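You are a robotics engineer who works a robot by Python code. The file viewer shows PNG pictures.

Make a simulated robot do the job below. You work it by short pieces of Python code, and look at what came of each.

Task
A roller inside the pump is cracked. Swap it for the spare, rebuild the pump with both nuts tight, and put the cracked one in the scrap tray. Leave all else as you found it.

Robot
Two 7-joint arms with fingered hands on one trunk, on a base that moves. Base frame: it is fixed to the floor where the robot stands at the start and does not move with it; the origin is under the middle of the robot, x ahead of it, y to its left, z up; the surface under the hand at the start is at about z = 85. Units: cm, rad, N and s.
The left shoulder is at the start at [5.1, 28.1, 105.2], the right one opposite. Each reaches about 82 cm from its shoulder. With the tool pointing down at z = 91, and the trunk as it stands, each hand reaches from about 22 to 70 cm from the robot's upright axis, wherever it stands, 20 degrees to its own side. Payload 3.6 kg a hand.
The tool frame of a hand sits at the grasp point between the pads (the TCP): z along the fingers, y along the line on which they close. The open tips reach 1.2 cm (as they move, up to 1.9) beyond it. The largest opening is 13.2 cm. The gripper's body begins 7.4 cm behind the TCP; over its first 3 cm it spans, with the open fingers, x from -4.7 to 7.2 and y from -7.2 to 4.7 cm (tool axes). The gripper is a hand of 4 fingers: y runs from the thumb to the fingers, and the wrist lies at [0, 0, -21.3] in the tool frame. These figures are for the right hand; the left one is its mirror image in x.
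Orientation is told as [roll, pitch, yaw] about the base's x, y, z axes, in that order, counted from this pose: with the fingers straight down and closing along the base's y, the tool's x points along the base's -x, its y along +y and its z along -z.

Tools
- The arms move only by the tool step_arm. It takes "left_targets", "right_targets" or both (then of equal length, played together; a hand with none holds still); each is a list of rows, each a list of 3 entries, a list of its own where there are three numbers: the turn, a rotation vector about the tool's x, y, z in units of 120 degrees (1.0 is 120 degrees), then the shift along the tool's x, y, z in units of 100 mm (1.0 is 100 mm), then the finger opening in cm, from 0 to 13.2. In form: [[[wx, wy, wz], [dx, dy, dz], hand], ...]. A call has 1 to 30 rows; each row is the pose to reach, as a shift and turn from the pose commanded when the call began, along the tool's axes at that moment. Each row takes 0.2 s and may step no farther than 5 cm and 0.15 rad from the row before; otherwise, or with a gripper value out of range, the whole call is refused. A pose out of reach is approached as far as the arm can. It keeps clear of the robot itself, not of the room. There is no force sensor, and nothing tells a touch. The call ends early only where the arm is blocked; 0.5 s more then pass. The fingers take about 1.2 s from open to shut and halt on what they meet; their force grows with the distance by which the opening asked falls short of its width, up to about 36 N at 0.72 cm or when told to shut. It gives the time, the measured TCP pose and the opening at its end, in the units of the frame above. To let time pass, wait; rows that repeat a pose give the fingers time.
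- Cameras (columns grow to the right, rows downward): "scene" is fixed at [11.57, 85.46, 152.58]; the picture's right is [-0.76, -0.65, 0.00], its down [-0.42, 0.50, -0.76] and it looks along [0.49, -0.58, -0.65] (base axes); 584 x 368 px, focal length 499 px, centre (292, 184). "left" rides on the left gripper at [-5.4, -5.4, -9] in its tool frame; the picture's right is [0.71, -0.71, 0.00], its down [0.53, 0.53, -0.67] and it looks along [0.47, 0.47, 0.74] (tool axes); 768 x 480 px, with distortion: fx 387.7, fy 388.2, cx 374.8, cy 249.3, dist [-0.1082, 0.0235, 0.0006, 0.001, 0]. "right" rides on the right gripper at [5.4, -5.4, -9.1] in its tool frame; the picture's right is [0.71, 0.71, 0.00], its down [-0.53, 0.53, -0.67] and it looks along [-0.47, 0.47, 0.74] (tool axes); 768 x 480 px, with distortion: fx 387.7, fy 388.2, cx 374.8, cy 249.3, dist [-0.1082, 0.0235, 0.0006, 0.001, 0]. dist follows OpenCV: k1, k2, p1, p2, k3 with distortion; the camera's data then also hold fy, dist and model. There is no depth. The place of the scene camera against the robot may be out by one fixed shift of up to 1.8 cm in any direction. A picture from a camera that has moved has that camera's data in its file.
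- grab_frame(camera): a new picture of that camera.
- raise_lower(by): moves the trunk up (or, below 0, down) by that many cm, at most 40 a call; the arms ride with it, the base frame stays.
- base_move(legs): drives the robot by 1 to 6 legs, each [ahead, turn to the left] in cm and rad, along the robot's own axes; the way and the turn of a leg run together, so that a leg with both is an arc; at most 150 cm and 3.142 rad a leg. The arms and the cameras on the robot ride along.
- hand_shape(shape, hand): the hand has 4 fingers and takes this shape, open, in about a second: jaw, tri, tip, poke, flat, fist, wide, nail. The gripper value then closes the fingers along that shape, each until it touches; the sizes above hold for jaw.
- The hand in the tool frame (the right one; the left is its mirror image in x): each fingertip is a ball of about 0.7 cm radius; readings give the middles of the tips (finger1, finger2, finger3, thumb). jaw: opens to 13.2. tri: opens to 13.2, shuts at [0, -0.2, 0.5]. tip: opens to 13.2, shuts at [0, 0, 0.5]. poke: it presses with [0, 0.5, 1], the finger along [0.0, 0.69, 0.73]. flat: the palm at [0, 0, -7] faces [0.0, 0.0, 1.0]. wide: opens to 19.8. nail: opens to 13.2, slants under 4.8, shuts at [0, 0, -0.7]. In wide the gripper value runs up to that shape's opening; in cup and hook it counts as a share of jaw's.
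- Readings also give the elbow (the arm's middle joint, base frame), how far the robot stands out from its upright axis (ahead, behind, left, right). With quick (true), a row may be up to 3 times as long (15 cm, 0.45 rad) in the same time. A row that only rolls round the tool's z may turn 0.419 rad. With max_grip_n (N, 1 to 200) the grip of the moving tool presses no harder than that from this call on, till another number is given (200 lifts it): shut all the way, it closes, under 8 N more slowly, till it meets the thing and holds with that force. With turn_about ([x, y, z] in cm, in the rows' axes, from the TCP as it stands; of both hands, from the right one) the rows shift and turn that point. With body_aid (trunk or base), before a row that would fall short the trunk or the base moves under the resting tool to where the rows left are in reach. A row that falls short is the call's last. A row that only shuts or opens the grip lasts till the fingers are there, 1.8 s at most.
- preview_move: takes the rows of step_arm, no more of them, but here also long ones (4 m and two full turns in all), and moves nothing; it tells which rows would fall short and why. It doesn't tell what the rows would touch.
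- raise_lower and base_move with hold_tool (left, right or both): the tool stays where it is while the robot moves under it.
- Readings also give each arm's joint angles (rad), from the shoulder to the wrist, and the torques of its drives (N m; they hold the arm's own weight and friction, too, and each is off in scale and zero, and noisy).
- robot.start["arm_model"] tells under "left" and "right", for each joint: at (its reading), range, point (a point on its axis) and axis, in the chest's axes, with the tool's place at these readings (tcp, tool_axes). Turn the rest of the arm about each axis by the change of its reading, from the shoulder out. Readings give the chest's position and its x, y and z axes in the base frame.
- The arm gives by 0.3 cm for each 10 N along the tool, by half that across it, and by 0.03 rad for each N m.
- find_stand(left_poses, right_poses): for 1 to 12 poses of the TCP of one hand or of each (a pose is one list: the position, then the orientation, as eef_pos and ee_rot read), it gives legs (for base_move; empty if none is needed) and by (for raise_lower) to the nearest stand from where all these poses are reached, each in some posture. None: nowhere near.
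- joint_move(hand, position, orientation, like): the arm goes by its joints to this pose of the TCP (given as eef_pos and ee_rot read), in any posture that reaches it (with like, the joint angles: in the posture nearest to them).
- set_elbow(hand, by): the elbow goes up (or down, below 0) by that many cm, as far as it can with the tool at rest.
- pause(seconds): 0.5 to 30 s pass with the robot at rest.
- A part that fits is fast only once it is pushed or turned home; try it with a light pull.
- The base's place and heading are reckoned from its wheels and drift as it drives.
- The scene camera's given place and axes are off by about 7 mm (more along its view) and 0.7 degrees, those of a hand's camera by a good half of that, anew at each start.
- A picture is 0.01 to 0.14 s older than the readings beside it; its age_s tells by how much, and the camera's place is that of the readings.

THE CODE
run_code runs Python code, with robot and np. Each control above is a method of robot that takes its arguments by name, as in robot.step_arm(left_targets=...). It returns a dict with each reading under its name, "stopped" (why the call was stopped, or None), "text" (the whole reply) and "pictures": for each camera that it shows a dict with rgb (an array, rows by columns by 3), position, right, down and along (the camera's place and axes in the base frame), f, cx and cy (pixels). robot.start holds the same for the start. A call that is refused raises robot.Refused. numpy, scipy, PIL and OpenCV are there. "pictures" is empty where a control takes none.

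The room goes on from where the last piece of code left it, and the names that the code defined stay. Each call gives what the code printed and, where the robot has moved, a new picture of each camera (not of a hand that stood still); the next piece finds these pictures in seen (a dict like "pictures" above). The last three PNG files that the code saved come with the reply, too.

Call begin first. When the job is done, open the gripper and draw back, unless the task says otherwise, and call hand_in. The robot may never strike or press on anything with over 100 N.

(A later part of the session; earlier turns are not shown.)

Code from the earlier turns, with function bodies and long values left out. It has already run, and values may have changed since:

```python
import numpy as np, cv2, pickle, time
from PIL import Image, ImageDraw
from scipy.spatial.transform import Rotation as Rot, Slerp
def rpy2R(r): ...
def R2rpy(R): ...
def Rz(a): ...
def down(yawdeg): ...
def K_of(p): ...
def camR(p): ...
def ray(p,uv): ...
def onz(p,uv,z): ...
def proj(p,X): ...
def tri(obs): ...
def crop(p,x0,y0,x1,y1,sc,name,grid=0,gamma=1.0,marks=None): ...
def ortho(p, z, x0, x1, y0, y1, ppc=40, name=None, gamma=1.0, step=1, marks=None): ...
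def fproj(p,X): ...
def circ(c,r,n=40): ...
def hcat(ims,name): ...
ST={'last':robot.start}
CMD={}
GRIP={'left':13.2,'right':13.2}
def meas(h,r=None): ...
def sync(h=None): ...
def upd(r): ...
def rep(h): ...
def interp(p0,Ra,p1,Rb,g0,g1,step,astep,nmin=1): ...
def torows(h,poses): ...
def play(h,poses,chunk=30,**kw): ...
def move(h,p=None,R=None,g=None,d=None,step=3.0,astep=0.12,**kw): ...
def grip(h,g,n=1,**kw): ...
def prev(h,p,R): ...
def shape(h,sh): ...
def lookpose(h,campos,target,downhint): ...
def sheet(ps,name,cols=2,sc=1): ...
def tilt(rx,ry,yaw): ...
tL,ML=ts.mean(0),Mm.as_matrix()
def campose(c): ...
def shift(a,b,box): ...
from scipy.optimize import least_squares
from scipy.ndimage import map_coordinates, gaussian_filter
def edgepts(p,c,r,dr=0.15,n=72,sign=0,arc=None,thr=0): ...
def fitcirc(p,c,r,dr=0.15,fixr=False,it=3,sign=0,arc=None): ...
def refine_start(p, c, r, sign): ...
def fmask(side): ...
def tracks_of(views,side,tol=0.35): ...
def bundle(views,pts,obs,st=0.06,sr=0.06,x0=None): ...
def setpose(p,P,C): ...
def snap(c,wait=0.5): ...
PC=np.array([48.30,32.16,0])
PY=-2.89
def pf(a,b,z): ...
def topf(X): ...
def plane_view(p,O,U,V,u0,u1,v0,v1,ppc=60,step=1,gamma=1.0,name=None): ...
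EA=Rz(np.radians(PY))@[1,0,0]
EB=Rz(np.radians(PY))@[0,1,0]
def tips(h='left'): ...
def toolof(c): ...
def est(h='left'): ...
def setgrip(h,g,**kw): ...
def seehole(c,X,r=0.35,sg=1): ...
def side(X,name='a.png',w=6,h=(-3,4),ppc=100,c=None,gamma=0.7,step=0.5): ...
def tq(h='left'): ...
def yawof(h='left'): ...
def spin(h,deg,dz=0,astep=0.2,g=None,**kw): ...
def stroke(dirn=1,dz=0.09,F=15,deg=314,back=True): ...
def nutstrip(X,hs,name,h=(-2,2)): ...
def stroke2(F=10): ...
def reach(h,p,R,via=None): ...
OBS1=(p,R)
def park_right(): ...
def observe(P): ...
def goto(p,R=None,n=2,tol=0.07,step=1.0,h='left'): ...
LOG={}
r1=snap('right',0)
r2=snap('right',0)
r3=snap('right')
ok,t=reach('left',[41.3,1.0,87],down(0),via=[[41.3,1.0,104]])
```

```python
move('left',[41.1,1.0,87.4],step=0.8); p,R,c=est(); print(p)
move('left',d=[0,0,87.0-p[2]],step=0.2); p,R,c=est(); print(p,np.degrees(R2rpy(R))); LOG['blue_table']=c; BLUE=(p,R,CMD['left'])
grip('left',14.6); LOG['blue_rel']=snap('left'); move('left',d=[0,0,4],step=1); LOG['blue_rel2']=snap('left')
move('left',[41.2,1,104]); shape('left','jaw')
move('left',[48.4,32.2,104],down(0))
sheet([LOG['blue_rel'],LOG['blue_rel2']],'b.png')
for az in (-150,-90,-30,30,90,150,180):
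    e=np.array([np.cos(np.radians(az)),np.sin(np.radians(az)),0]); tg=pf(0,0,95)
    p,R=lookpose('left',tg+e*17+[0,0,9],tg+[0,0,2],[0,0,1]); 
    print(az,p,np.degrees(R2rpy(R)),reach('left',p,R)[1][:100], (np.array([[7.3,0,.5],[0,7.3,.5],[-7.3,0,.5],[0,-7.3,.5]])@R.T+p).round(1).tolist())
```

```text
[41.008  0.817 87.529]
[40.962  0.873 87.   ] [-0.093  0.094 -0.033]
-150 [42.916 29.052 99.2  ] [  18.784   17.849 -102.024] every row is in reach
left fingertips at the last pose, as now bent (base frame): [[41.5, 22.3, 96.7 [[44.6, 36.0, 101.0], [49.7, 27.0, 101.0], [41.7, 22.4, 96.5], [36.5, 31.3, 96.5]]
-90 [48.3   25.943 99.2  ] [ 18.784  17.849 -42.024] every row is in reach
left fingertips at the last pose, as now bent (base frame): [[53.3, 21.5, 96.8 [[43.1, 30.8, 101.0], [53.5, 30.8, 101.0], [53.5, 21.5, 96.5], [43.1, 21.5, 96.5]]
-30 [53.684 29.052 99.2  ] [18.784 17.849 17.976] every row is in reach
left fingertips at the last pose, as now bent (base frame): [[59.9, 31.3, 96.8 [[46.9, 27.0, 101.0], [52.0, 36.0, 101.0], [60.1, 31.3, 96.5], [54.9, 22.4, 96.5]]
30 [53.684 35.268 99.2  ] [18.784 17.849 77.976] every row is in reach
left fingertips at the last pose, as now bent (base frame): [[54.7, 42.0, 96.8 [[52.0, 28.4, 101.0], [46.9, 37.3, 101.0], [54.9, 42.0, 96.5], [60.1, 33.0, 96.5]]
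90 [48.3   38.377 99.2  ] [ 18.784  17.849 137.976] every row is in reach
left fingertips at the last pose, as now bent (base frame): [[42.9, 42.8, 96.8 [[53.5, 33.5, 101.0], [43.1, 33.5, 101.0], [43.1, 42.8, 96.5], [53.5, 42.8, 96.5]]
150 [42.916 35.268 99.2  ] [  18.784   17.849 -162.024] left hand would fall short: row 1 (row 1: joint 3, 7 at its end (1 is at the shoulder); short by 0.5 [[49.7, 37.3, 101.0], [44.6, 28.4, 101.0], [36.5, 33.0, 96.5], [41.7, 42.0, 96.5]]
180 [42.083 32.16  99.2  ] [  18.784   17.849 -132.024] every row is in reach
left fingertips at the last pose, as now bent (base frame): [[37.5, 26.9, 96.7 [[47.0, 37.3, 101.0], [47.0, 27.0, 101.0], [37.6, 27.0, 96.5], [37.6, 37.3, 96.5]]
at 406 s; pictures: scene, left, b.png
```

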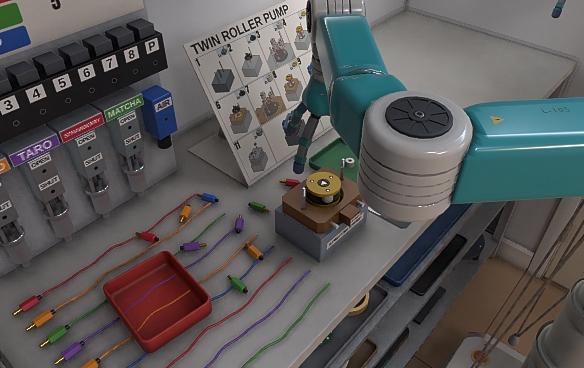

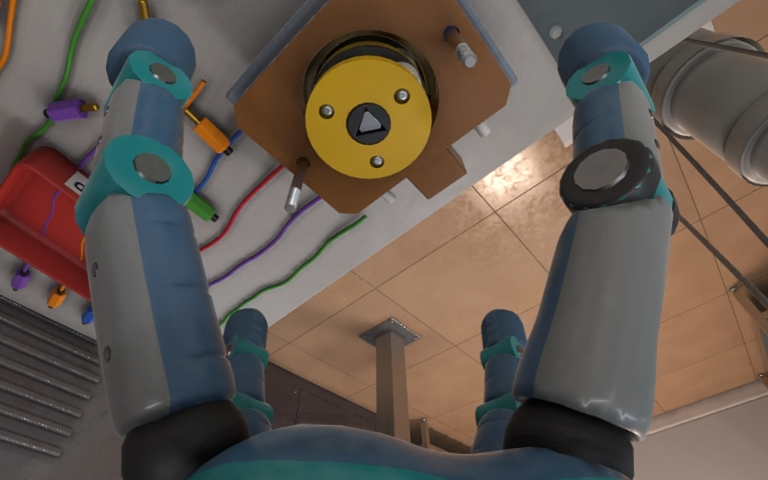

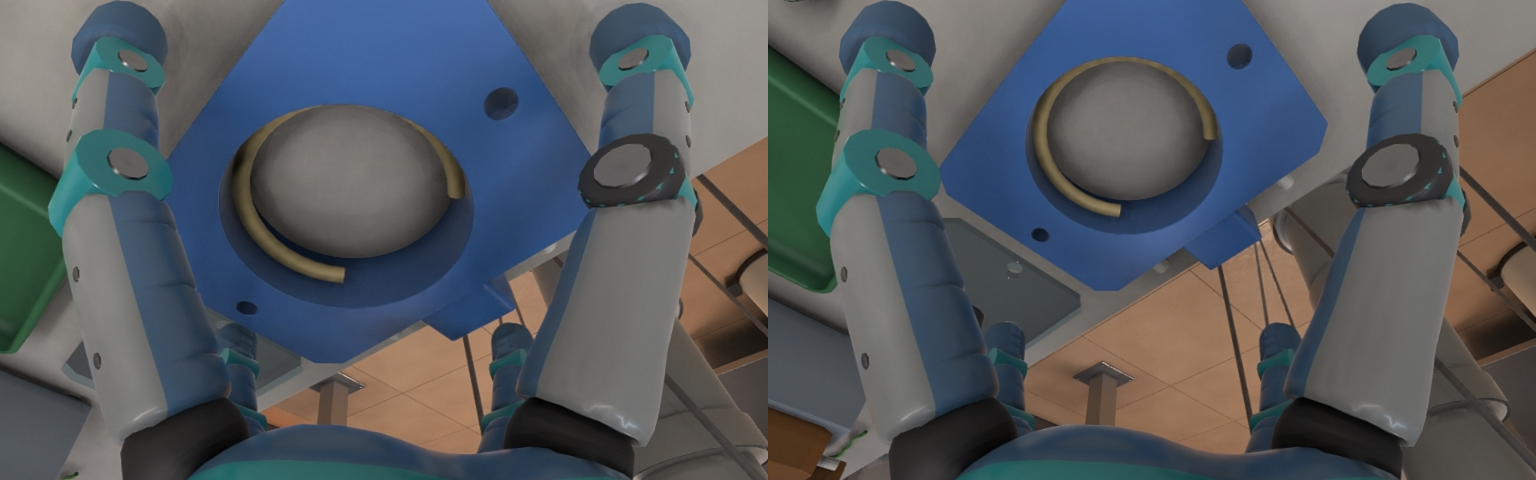

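```python
def orbitpose(az,z0=95,rad=17,up=9):
    e=np.array([np.cos(np.radians(az)),np.sin(np.radians(az)),0]); tg=pf(0,0,z0)
    return lookpose('left',tg+e*rad+[0,0,up],tg+[0,0,2],[0,0,1])
def orbit(az0,az1,**kw):
    n=max(1,int(abs(az1-az0)/7)+1); return play('left',[(*orbitpose(a,**kw),GRIP['left']) for a in np.linspace(az0,az1,n+1)[1:]])
p,R=orbitpose(-45); move('left',p+[0,0,4],R); move('left',p)
ov=[];a0=-45
for az in (-120,-170,-60,0,60,125):
    orbit(a0,az); a0=az
    if ST['stop']: break
    ov.append(snap('left'))
sheet([crop(c['rgb'][::-1,::-1],305,190,485,330,3.4,None,gamma=0.8) for c in ov],'a.png',cols=3); rep('left')
```

```text
left t 426.2 pos [44.47, 37.25, 99.42] rpy [ 19.   18.  173.3] w 13.16 q [1.018, 1.562, -1.265, 1.908, -1.332, 0.826, 1.866] | cmd [44.73 37.25 99.2 ]
at 426 s; pictures: scene, left, a.png
```

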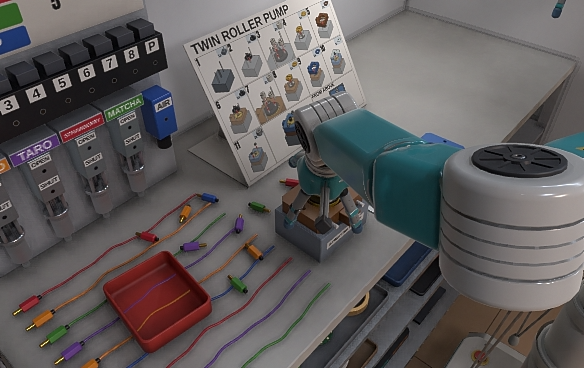

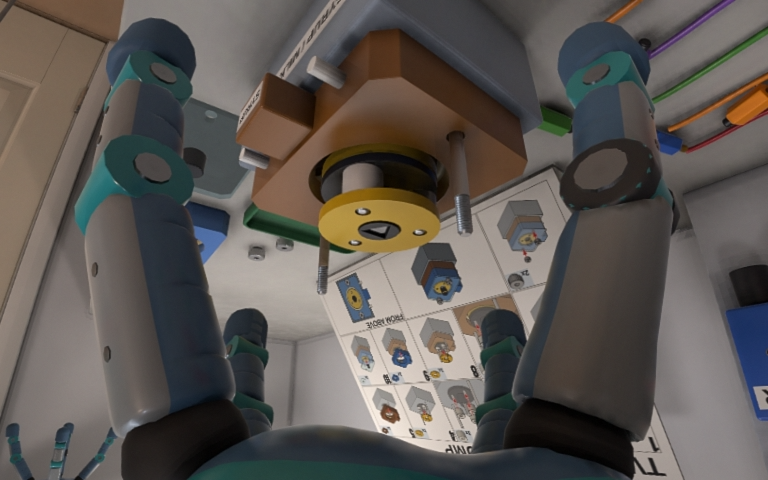

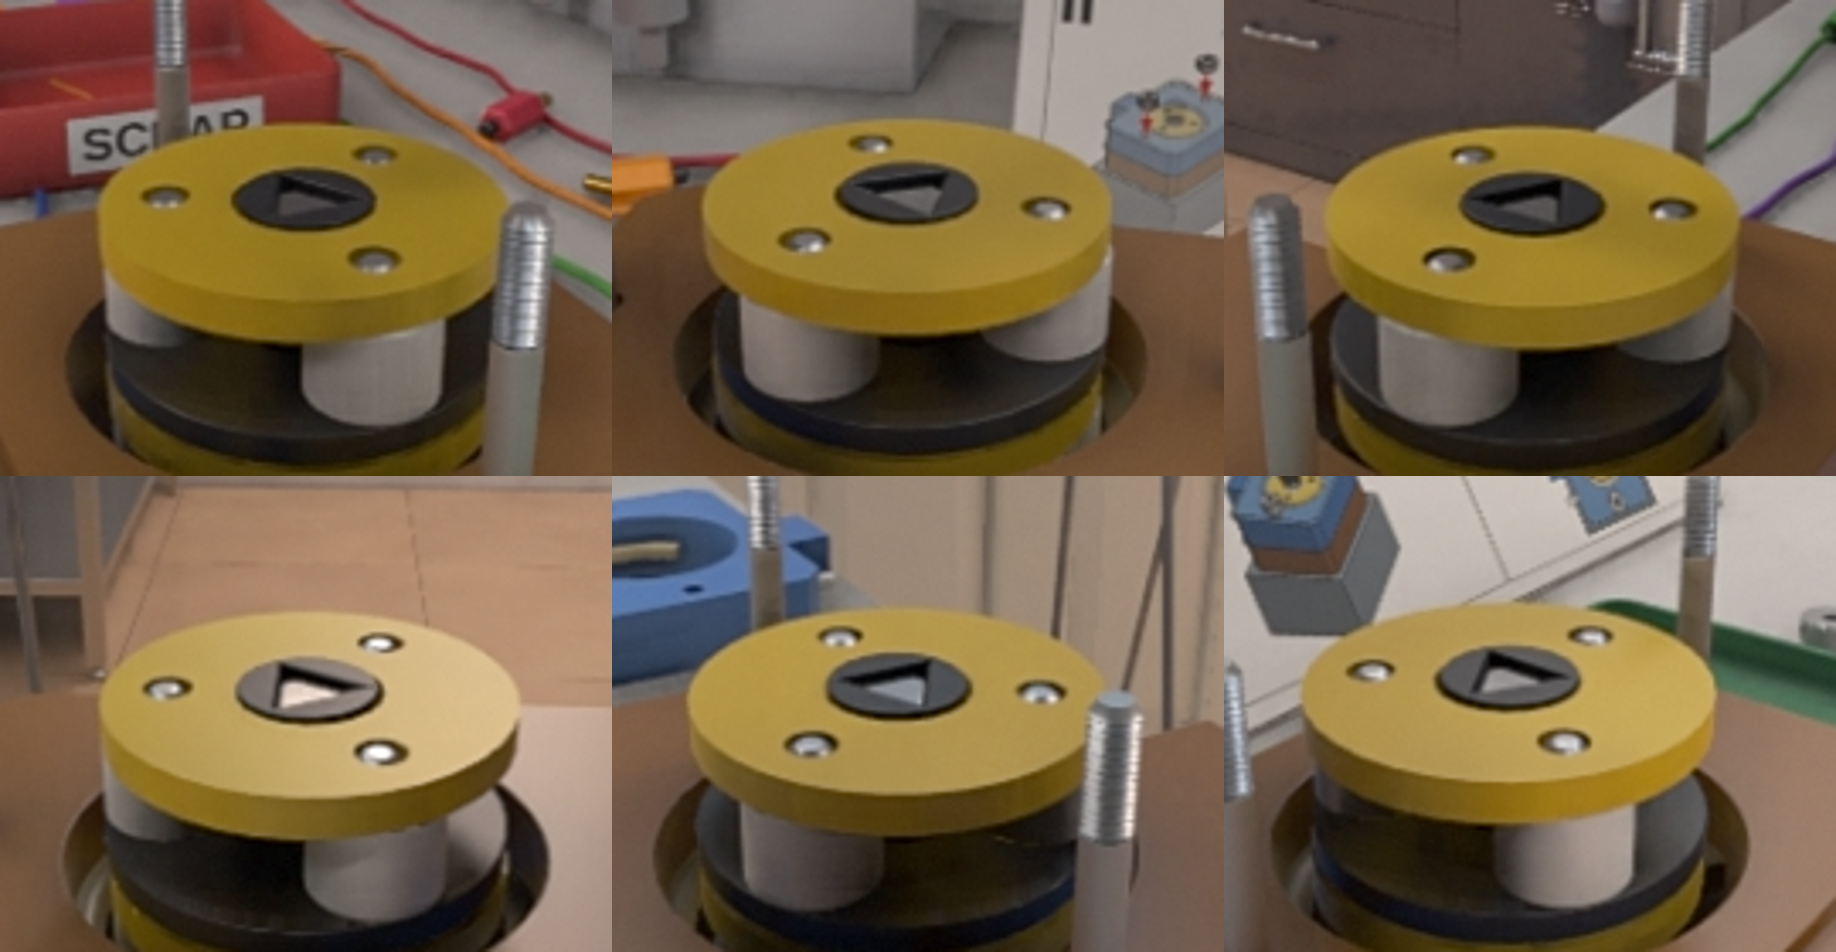

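```python
p,R=CMD['left']; move('left',d=[0,0,5]); move('left',[48.4,32.2,103],down(PY+45),astep=0.15); move('left',R=down(PY-45),astep=0.15)
ims=[]
for c in (ov[3],ov[1]):
    m=np.vstack([fproj(c,circ(pf(0,0,z),r,60)) for z,r in [(96.27,2.93),(95.67,2.93),(94.15,2.93),(93.7,3.5),(96.3,0.95)]]+[fproj(c,[pf(0,b,98.35) for b in (-5.12,5.12)])])
    ims.append(crop(c,280,130,480,300,4.5,None,gamma=0.7,marks=m).rotate(180))
hcat(ims,'a.png')
```

```text
at 434 s; pictures: scene, left, a.png
```

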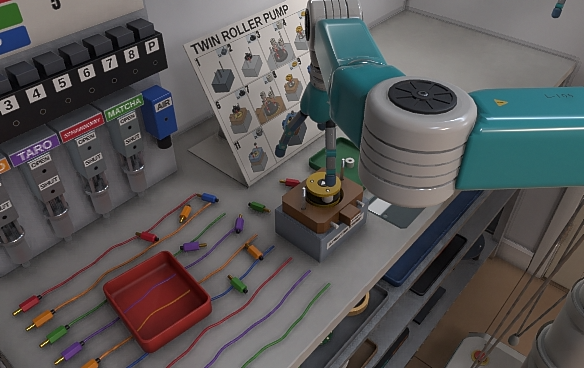

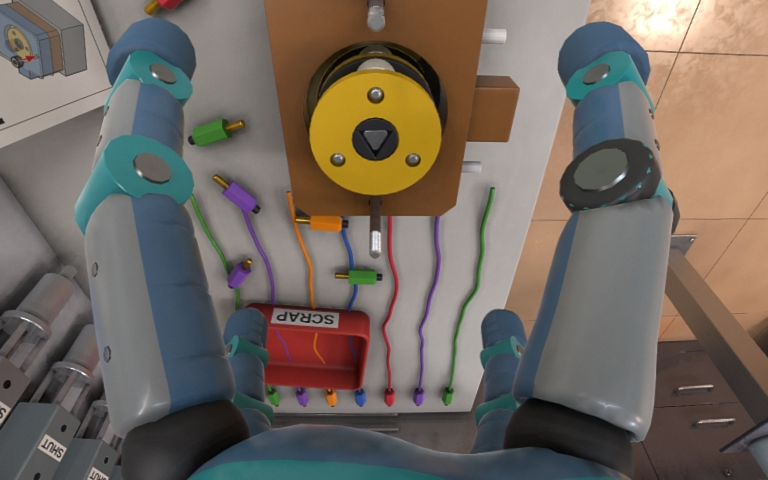

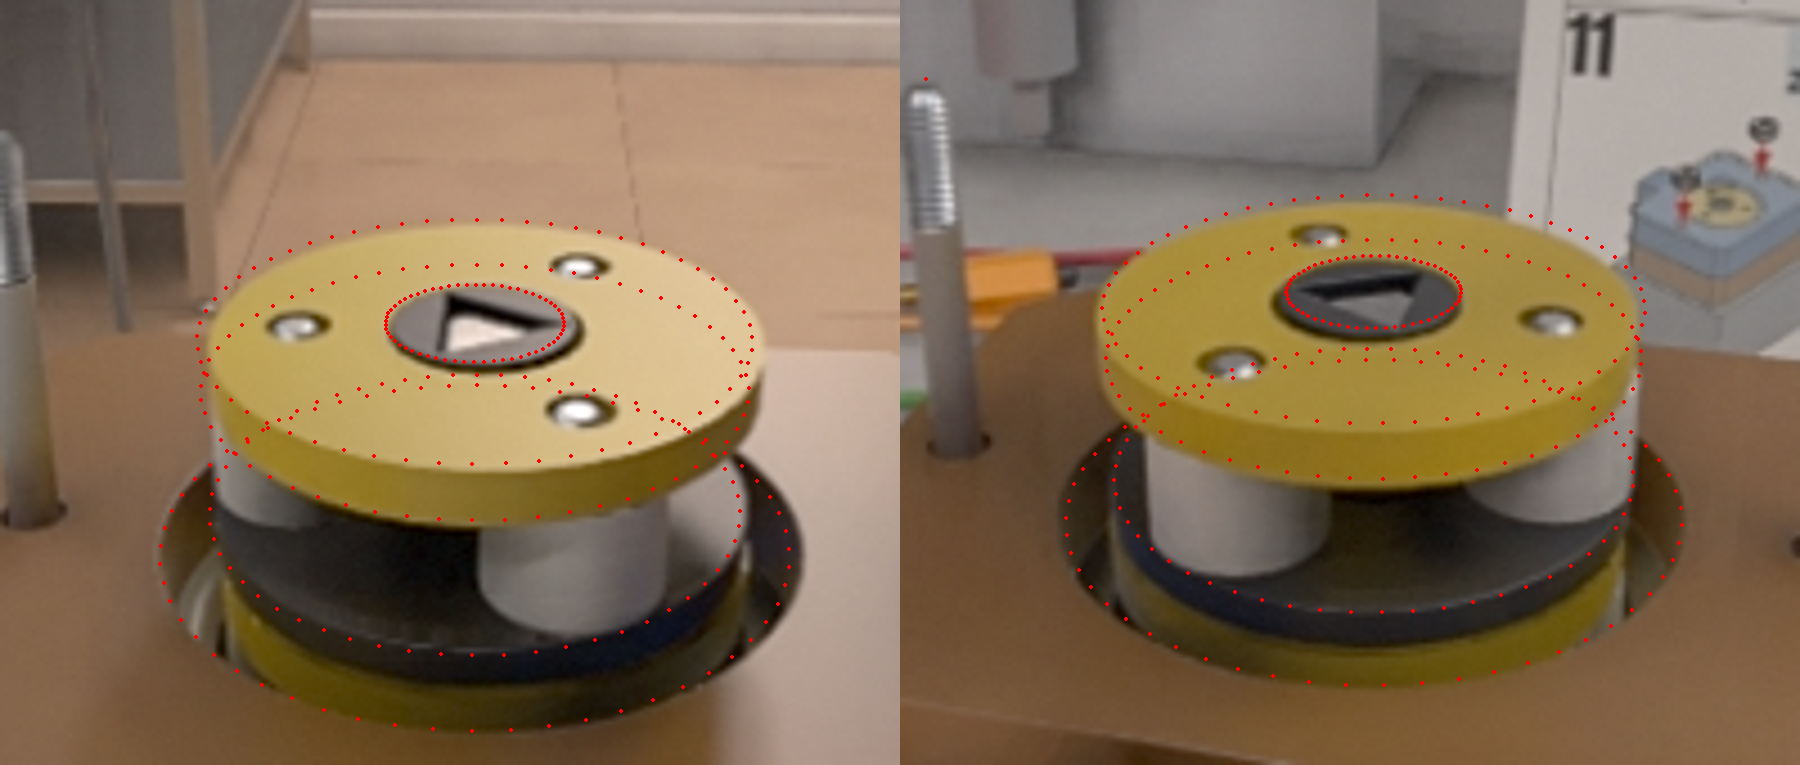

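```python
setgrip('left',7.2); observe(OBS1)
DG=pf(0,0.05,96.55)
c=goto(DG+[0,0,2.5],down(PY-45)); LOG['disc_above']=c
f=fitcirc(c,pf(0,0,96.25),2.93,0.25); print(f, f[0]-toolof(c)[0])
c=goto(DG); LOG['disc_pre']=c; rep('left')
f=fitcirc(c,pf(0,0,96.25),1.02,0.25); print(f, f[0]-toolof(c)[0])
_,cr=side(pf(0,0,96),w=7,h=(-3,4))
```

```text
goto err [ 0.01  0.02 -0.06] rot [-0.29 -0.01  0.27]
(array([48.287, 32.197, 96.25 ]), np.float64(2.9215389767104267), 0.8055555555555556) [-0.009 -0.032 -2.85 ]
goto err [ 0.02 -0.06  0.06] rot [-0.24  0.03  0.27]
left t 445.8 pos [48.31, 32.2, 96.49] rpy [ -0.2  -0.2 -47.6] w 7.19 q [1.183, 1.114, -1.278, 1.651, -1.621, 1.375, -1.621] | cmd [48.48 32.25 96.33]
(array([48.246, 32.266, 96.25 ]), np.float64(1.0394692760362683), 1.0) [-0.009 -0.066 -0.243]
at 446 s; pictures: scene, right, left, a.png
```

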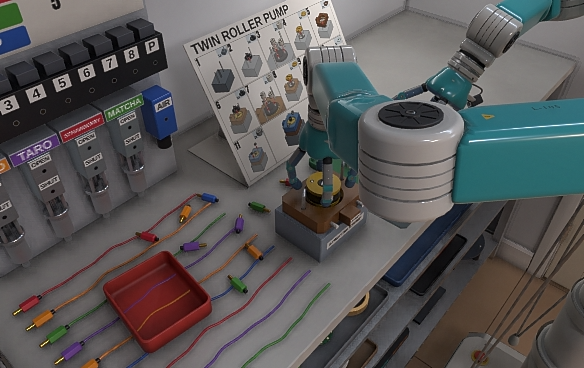

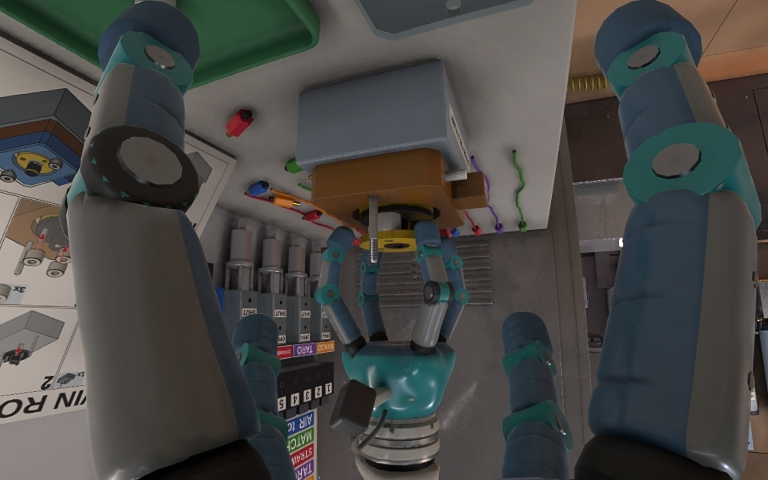

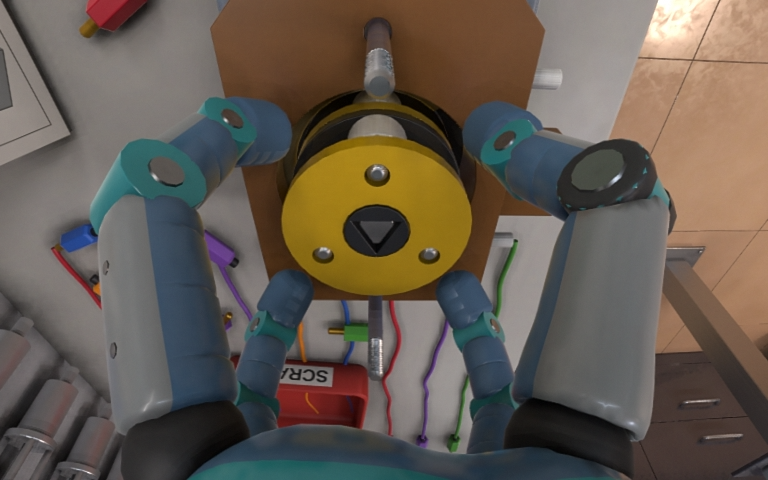

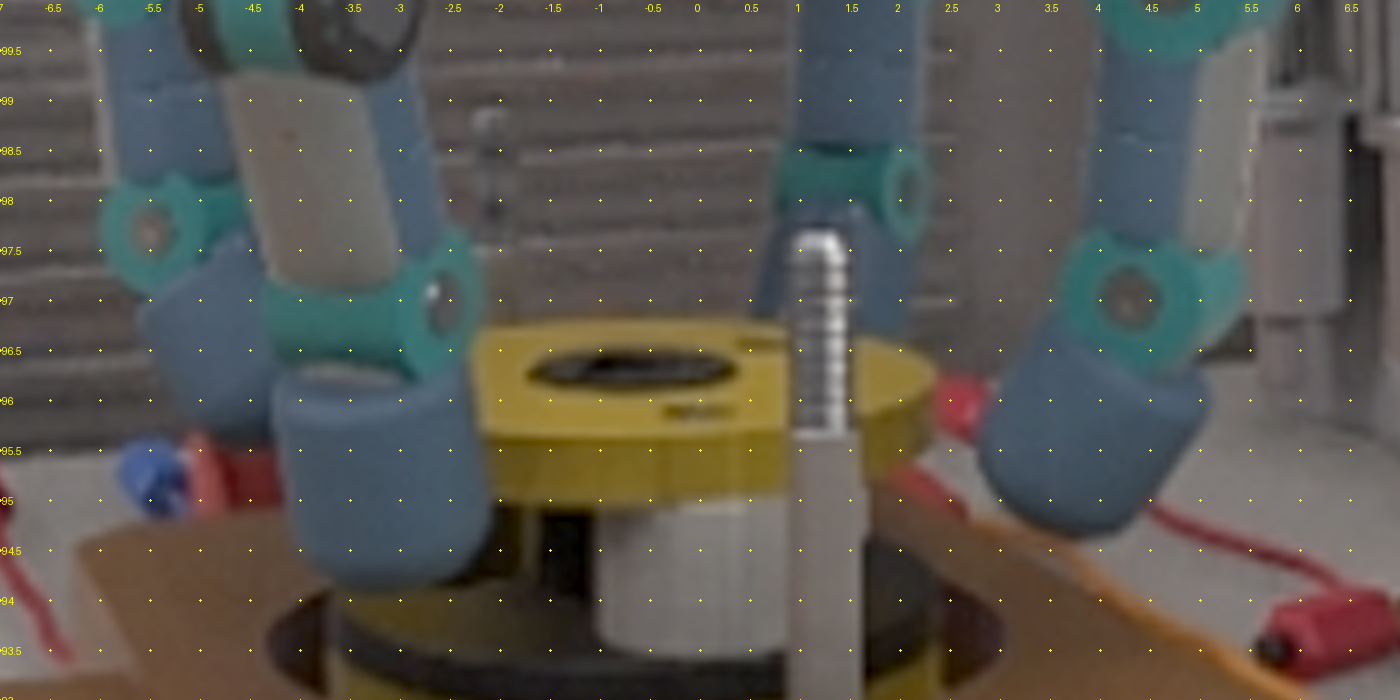

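```python
move('left',d=[0,0,0.12]); 
grip('left',0,max_grip_n=7); LOG['disc_seat']=snap('left'); rep('left'); print(tips()); im0,_=side(pf(0,0,96),w=6,h=(-3,4),ppc=70)
move('left',d=[0,0,0.5],step=0.15); LOG['disc_1']=snap('left'); rep('left'); im1,_=side(pf(0,0,96),w=6,h=(-3,4),ppc=70)
hcat([im0,im1],'a.png'); sheet([LOG['disc_seat'],LOG['disc_1']],'b.png')
```

```text
left t 448.3 pos [48.37, 32.17, 96.65] rpy [ -0.2  -0.2 -47.5] w 5.54 q [1.185, 1.114, -1.276, 1.651, -1.62, 1.377, -1.623] | cmd [48.48 32.25 96.45]
[[-3.39 -0.14  0.52]
 [ 0.04  3.41  0.48]
 [ 3.4  -0.09  0.5 ]
 [ 0.05 -3.43  0.45]]
left t 449.8 pos [48.29, 32.23, 97.0] rpy [ -0.3  -0.2 -47.6] w 5.54 q [1.192, 1.121, -1.272, 1.658, -1.614, 1.386, -1.621] | cmd [48.48 32.25 96.95]
at 450 s; pictures: scene, left, a.png, b.png
```

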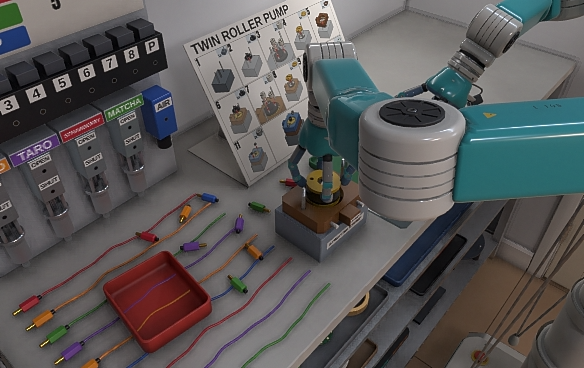

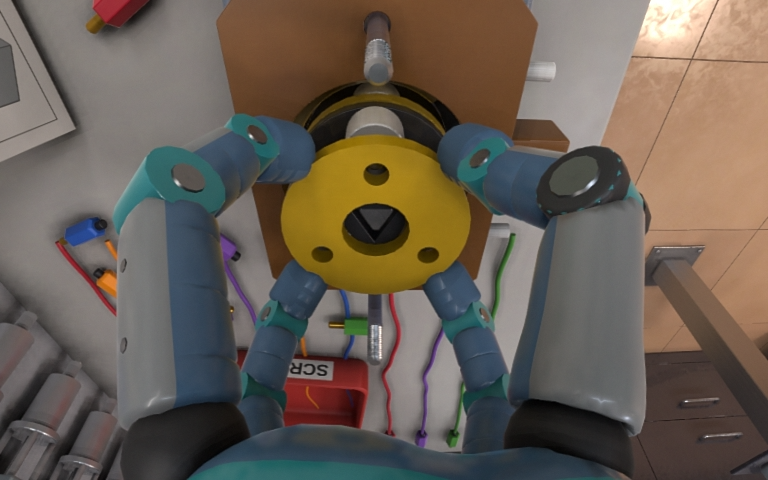

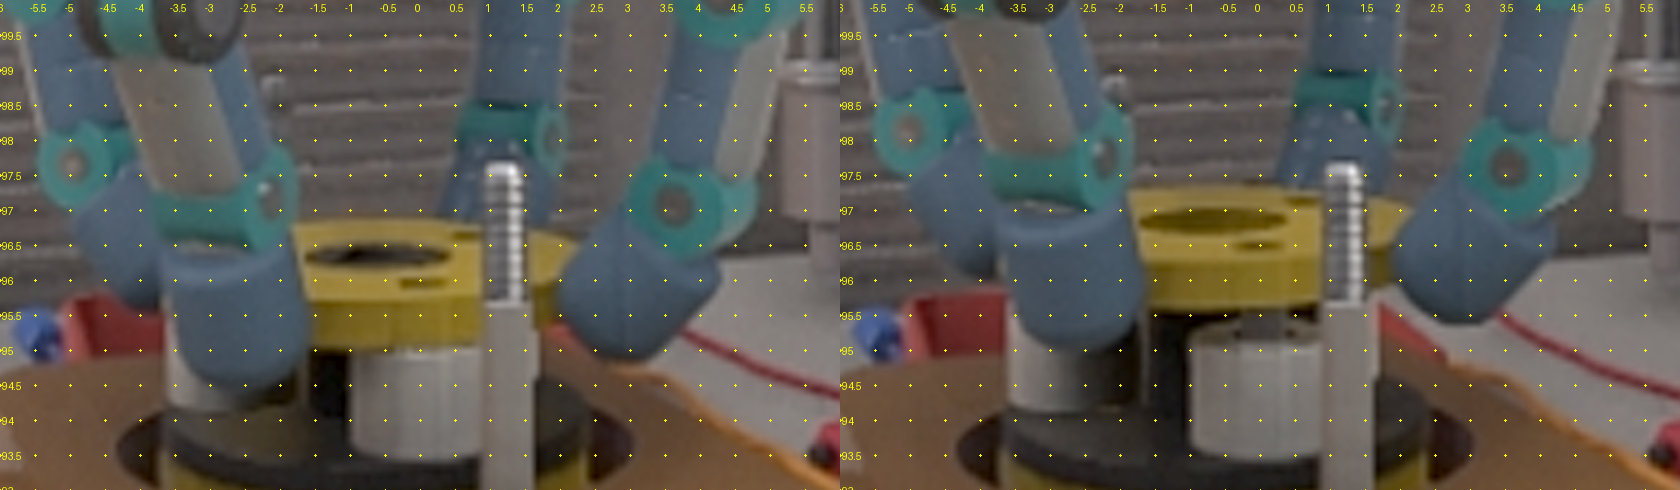

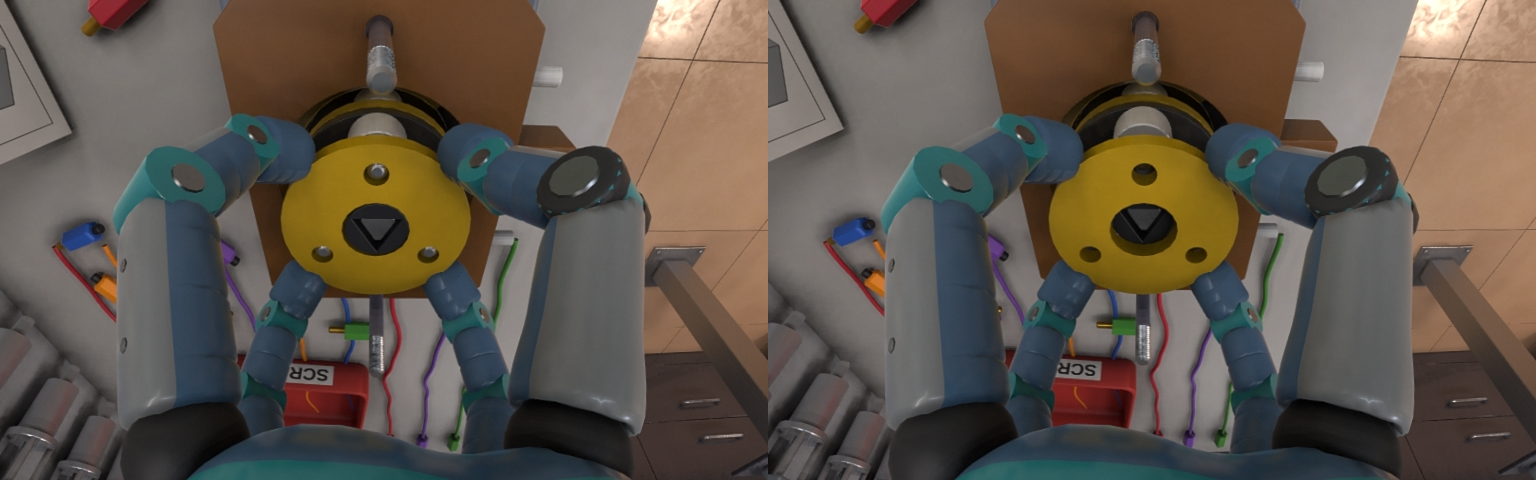

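```python
move('left',d=[0,0,0.6],step=0.2); LOG['disc_2']=snap('left'); rep('left'); LOG['disc_2r']=snap('right',0)
move('left',d=[0,0,1.5],step=0.5); LOG['disc_3']=snap('left'); rep('left')
move('left',d=[0,0,3],step=1); move('left',d=[0,2,0]); c=snap('left'); rep('left')
plane_view(c,pf(0,0,95.65),-EB,EA,-4,4,-4,4,120,name='a.png',step=1)
```

```text
left t 451.2 pos [48.35, 32.11, 97.61] rpy [ -0.2  -0.1 -47.5] w 5.54 q [1.199, 1.126, -1.267, 1.663, -1.607, 1.396, -1.62] | cmd [48.48 32.25 97.55]
left t 452.7 pos [48.26, 32.38, 99.23] rpy [ -0.2  -0.1 -47.5] w 5.54 q [1.222, 1.138, -1.253, 1.672, -1.587, 1.424, -1.62] | cmd [48.48 32.25 99.05]
left t 455.0 pos [48.32, 34.28, 102.47] rpy [ -0.2  -0.1 -47.6] w 5.54 q [1.251, 1.196, -1.222, 1.669, -1.538, 1.477, -1.672] | cmd [ 48.48  34.25 102.05]
at 455 s; pictures: scene, left, a.png
```

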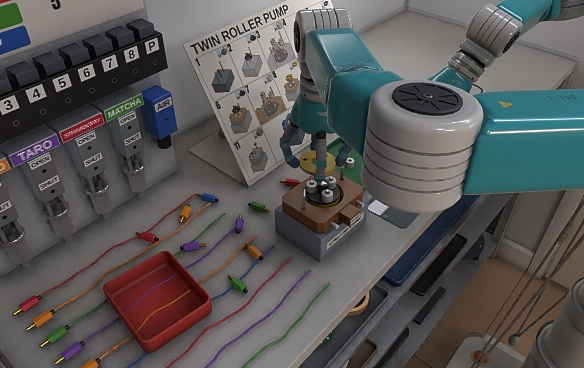

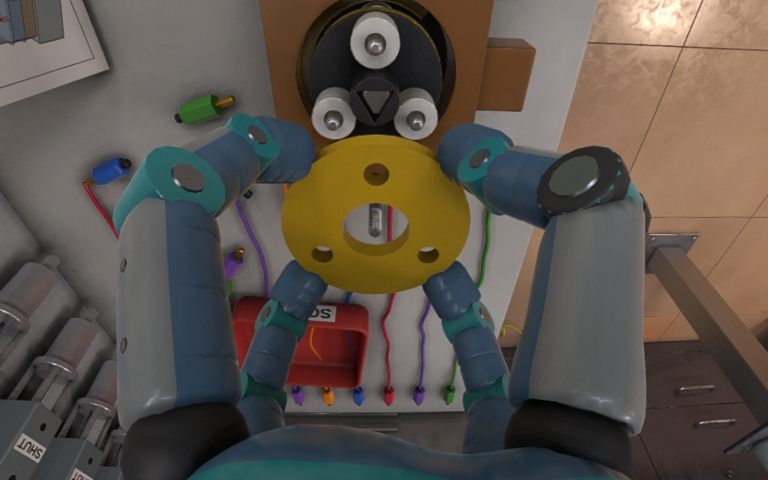

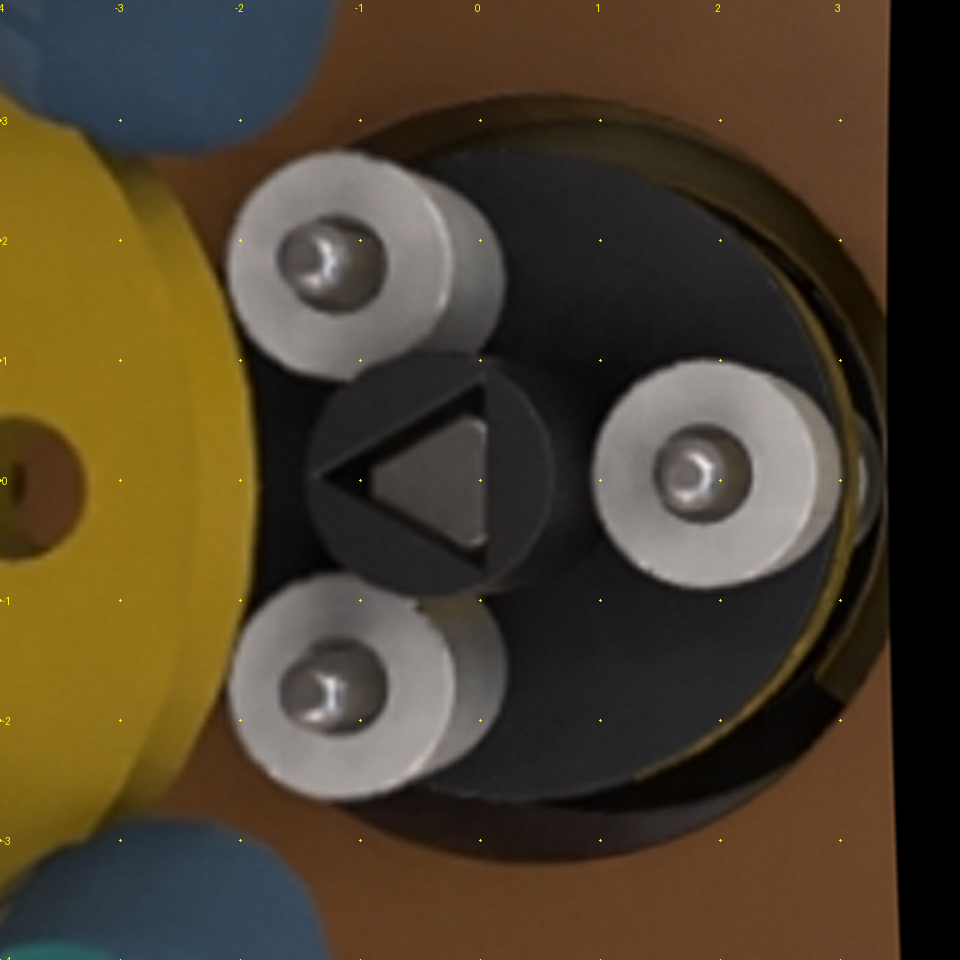

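```python
vs=[]
for yaw in (PY+45,PY+135,PY+190):
    R=down(yaw); cd=(R@tL); cd[2]=0; cd/=np.linalg.norm(cd)
    move('left',pf(0,0,102.3)-cd*2.6,R,astep=0.15); vs.append(snap('left'))
move('left',pf(0,0,102.3),down(PY+45),astep=0.15); move('left',R=down(PY-45),astep=0.15)
hcat([plane_view(c,pf(0,0,95.65),-EB,EA,-3.3,3.3,-3.3,3.3,90,step=0) for c in vs],'a.png')
```

```text
at 471 s; pictures: scene, left, a.png
```

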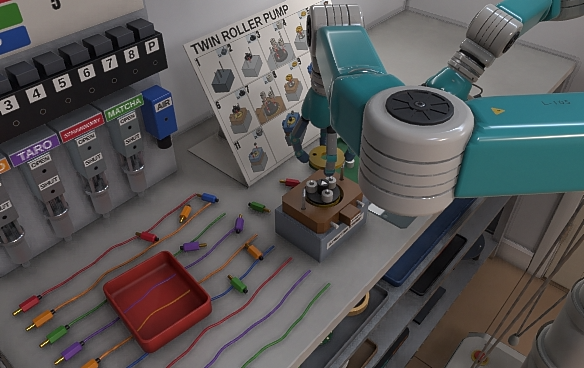

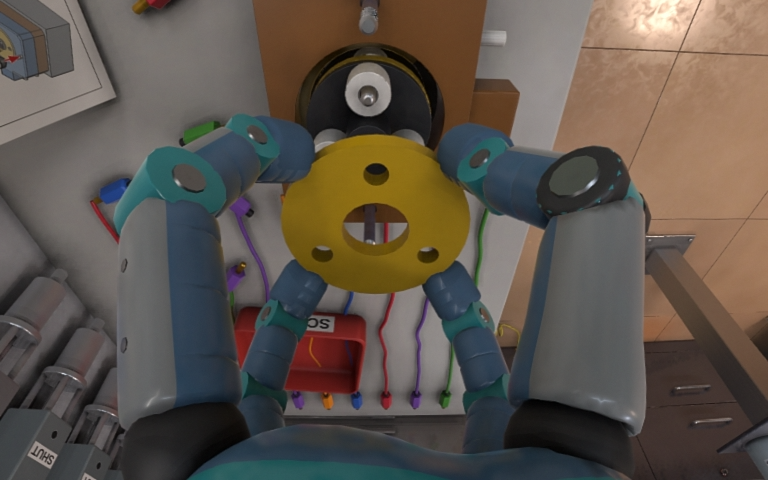

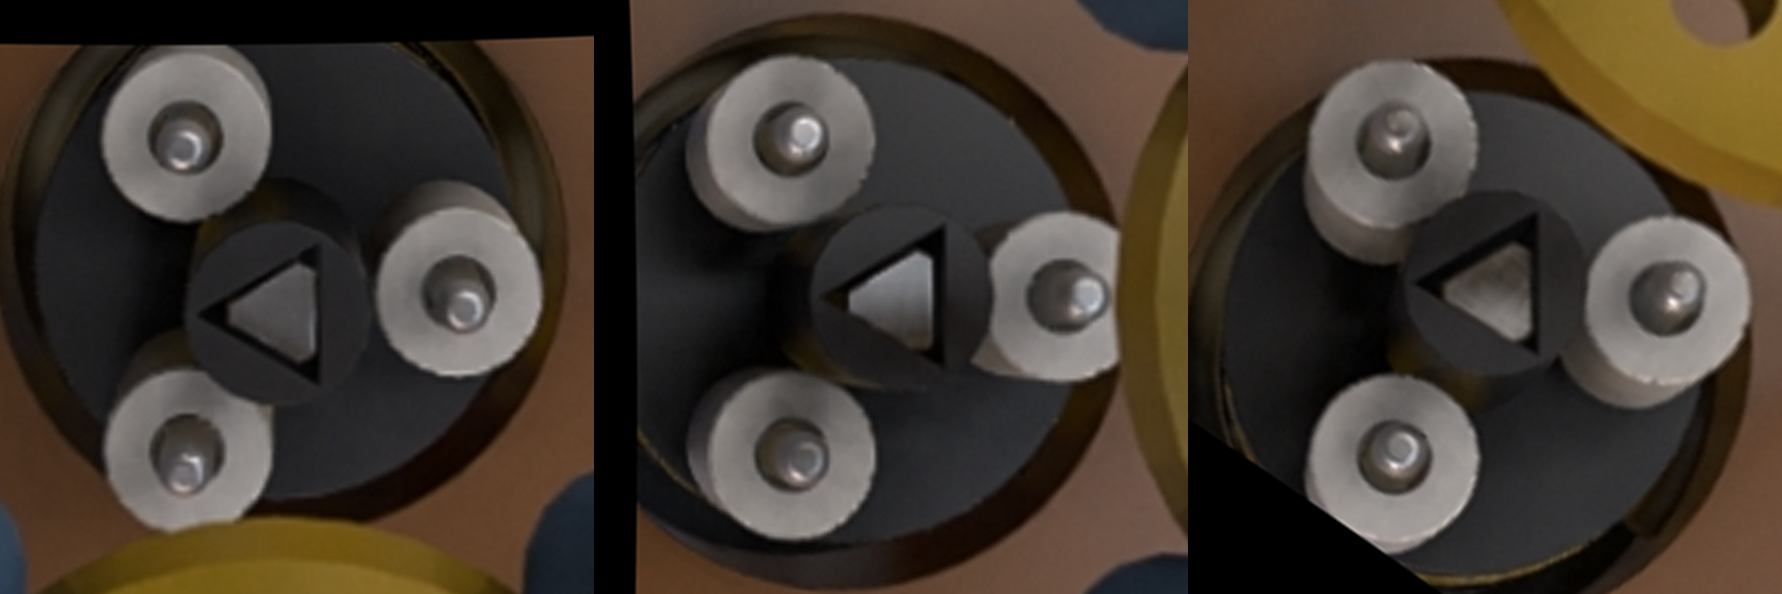

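```python
lib3=r'''
def e_circ(c,r,n=None,arc=(0,360)):
    n=n or max(16,int(r*2*np.pi*(arc[1]-arc[0])/360/0.12)); a=np.radians(np.linspace(arc[0],arc[1],n,endpoint=False))
    return np.array(c,float)+r*np.stack([np.cos(a),np.sin(a),0*a],1), np.stack([-np.sin(a),np.cos(a),0*a],1)
def e_seg(a,b,ds=0.15,m=0.12):
    a=np.array(a,float);b=np.array(b,float);L=np.linalg.norm(b-a);t=(b-a)/L;s=np.linspace(m,L-m,max(3,int(L/ds)))
    return a+np.outer(s,t),np.tile(t,(len(s),1))
def e_cat(l): return np.vstack([x[0] for x in l]),np.vstack([x[1] for x in l])
def e_poly(pts,z,closed=True):
    return e_cat([e_seg([*pts[i],z],[*pts[(i+1)%len(pts)],z]) for i in range(len(pts) if closed else len(pts)-1)])
def e_cyl(c,r,z0,z1,cam):
    d=np.array(cam[:2])-np.array(c[:2]);D=np.linalg.norm(d);d/=D;n=np.array([-d[1],d[0]]);co=r/D;si=np.sqrt(1-co*co)
    return e_cat([e_seg([*(np.array(c[:2])+r*(co*d+s*si*n)),z0],[*(np.array(c[:2])+r*(co*d+s*si*n)),z1],0.1,0.05) for s in(1,-1)])
def xf(E,pos,R): return E[0]@R.T+pos,E[1]@R.T
def smooth(p):
    if '_f' not in p: p['_f']=np.stack([gaussian_filter(p['rgb'][...,k].astype(float),0.6) for k in range(3)],-1)
    return p['_f']
def search(p,P,T,L,thr=2.0,mask=None):
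    img=smooth(p);uv=fproj(p,P);t=fproj(p,P+0.01*T)-uv;t/=np.linalg.norm(t,axis=1,keepdims=True)+1e-12;n=np.stack([-t[:,1],t[:,0]],1)
    s=np.arange(-L-1,L+1.01,0.25);v=0
    for o in(-1,0,1):
        Q=uv[:,None]+n[:,None]*s[None,:,None]+o*t[:,None]
        v=v+np.stack([map_coordinates(img[...,k],[Q[...,1],Q[...,0]],order=1,mode='nearest') for k in range(3)],-1)/3
    g=np.linalg.norm(v[:,4:]-v[:,:-4],axis=2);s=s[2:-2]
    pk=(g[:,1:-1]>=g[:,:-2])&(g[:,1:-1]>g[:,2:]);sc=np.where(pk,g[:,1:-1],0)*np.exp(-0.5*(s[1:-1]/(L*0.8))**2)
    i=sc.argmax(1)+1;k=np.arange(len(P));m=g[k,i]
    w=np.stack([g[k,np.clip(i+j,0,len(s)-1)] for j in range(-2,3)],1);w=np.maximum(w-0.6*m[:,None],0);off=s[i]+0.25*(w@np.arange(-2,3))/(w.sum(1)+1e-9)
    ok=(sc.max(1)>0)&(m>thr)&(uv[:,0]>3)&(uv[:,1]>3)&(uv[:,0]<img.shape[1]-4)&(uv[:,1]<img.shape[0]-4)
    if mask is not None: ok&=mask[np.clip(uv[:,1].round().astype(int),0,mask.shape[0]-1),np.clip(uv[:,0].round().astype(int),0,mask.shape[1]-1)]>0
    return uv+n*off[:,None],n,ok
def fitpose(p,E,pos,R,sig=(.3,.3,.3,.5,.5,3),Ls=(7,5,3,2,2),mask=None,thr=3.0,piv=None):
    pos=np.array(pos,float);sig=np.array(sig,float);x=np.zeros(6);piv=pos if piv is None else np.array(piv,float)
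    P0,T0=xf(E,pos,R)
    def tr(x):
        Q=Rot.from_rotvec(np.radians(x[3:])).as_matrix();return (P0-piv)@Q.T+piv+x[:3],T0@Q.T,Q
    for L in Ls:
        P,T,_=tr(x);q,n,ok=search(p,P,T,L,thr,mask);c=max(0.35,L/5)
        def f(x):
            r=((fproj(p,tr(x)[0][ok])-q[ok])*n[ok]).sum(1)/c
            return np.concatenate([np.sign(r)*np.sqrt(np.log1p(r*r))*0.7,x/sig])
        so=least_squares(f,x,x_scale=sig);x=so.x
    P,T,Q=tr(x);res=((fproj(p,P)-q)*n).sum(1);inl=ok&(np.abs(res)<0.7)
    sd=np.sqrt(np.diag(np.linalg.inv(so.jac.T@so.jac)))
    return dict(pos=Q@(pos-piv)+piv+x[:3],R=Q@R,x=x,Q=Q,piv=piv,sd=sd,uv=fproj(p,P),inl=inl,ok=ok,rms=float(np.sqrt(np.mean(res[inl]**2))) if inl.any() else 9,n=int(inl.sum()))
def relocate(p,E,sig=(.12,.12,.12,.08,.08,.1),**kw):
    # world model E; returns a copy of the picture with corrected camera pose
    f=fitpose(p,E,np.zeros(3),np.eye(3),sig=sig,piv=p['position'],**kw);q=dict(p);Q=f['Q']
    setpose(q,p['position']-Q.T@f['x'][:3],Q.T@camR(p));q['fit']=f;return q
def show(p,fits,box,sc,name=None,gamma=0.8):
    im=crop(p,*box,sc,None,gamma=gamma);d=ImageDraw.Draw(im)
    for f,col in zip(fits,[(0,255,0),(0,255,255),(255,0,255),(255,255,255)]):
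        for (u,v),i in zip(f['uv'],f['inl']):
            X=(u-box[0]+.5)*sc;Y=(v-box[1]+.5)*sc;d.ellipse([X-1,Y-1,X+1,Y+1],fill=col if i else (255,0,0))
    if name:im.save(name)
    return im
def ang(R): return np.degrees(Rot.from_matrix(R).as_euler('xyz'))
'''
open('lib3.py','w').write(lib3); exec(lib3)
RP=Rz(np.radians(PY))
OUT=[(4.7,5.3),(3.9,6.1),(-3.9,6.1),(-4.7,5.3),(-4.7,-5.3),(-3.9,-6.1),(3.9,-6.1),(4.7,-5.3)]
SB=5.12
def E_house(z=0): return e_cat([e_poly(OUT,z),e_circ([0,0,z],3.5),e_circ([0,SB,z],0.39),e_circ([0,-SB,z],0.39)])
def E_studs(p,z0,z1=98.05): return e_cat([e_cyl(pf(0,b,0),0.3,z0,z1,p['position']) for b in(SB,-SB)]+[e_circ(pf(0,b,98.3),0.2) for b in (SB,-SB)])
PINS=[(2*np.cos(a),2*np.sin(a)) for a in np.radians([-90,30,150])]
E_disc=e_cat([e_circ([0,0,0],2.93),e_circ([0,0,0],1.03)]+[e_circ([*q,0],0.33) for q in PINS])
def static1(p): return e_cat([xf(E_house(93.7),PC,RP),E_studs(p,93.9)])
ims=[]
for k in ('disc_above','disc_pre','disc_seat','disc_1','disc_2','disc_3'):
    c=LOG[k]; q=relocate(c,static1(c)); f0=q['fit']
    z=96.25 if k in('disc_above','disc_pre') else toolof(c)[0][2]-0.33
    f=fitpose(q,E_disc,pf(0,0,z),RP)
    print(k,'cam',f0['x'].round(2),f0['n'],round(f0['rms'],2),'| disc',topf(f['pos']).round(3),ang(RP.T@f['R']).round(2),f['n'],round(f['rms'],2),f['sd'].round(2))
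    if k in('disc_pre','disc_2'): ims.append(show(q,[f0,f],(200,0,560,400),2.6))
hcat(ims,'a.png')
```

```text
disc_above cam [ 0.01 -0.07  0.08  0.06 -0.02  0.16] 360 0.27 | disc [-0.011  0.113 96.146] [-0.39 -0.01 -0.52] 219 0.27 [0.   0.01 0.01 0.16 0.16 0.21]
disc_pre cam [-0.04  0.09  0.06 -0.07 -0.06  0.12] 297 0.29 | disc [-0.007  0.068 96.156] [-0.14  0.05 -0.73] 217 0.27 [0.   0.01 0.01 0.12 0.11 0.18]
disc_seat cam [-0.06 -0.06  0.06 -0.16 -0.03  0.29] 284 0.3 | disc [ 0.066  0.098 96.216] [-0.08  0.03 -0.69] 196 0.31 [0.   0.01 0.01 0.12 0.13 0.19]
disc_1 cam [ 0.01  0.02  0.09 -0.13 -0.12  0.16] 272 0.31 | disc [ 0.006  0.124 96.704] [-0.14 -0.04 -0.65] 195 0.3 [0.   0.01 0.01 0.12 0.13 0.18]
disc_2 cam [-0.08  0.1   0.03 -0.11 -0.04  0.2 ] 253 0.3 | disc [-0.017  0.095 97.255] [-0.1  -0.13 -0.65] 193 0.31 [0.   0.01 0.01 0.13 0.13 0.18]
disc_3 cam [ 0.01 -0.01  0.2   0.03 -0.04  0.2 ] 259 0.32 | disc [-0.003  0.119 98.797] [-0.34 -0.11 -0.59] 186 0.32 [0.   0.01 0.01 0.13 0.14 0.19]
at 471 s; pictures: a.png
```

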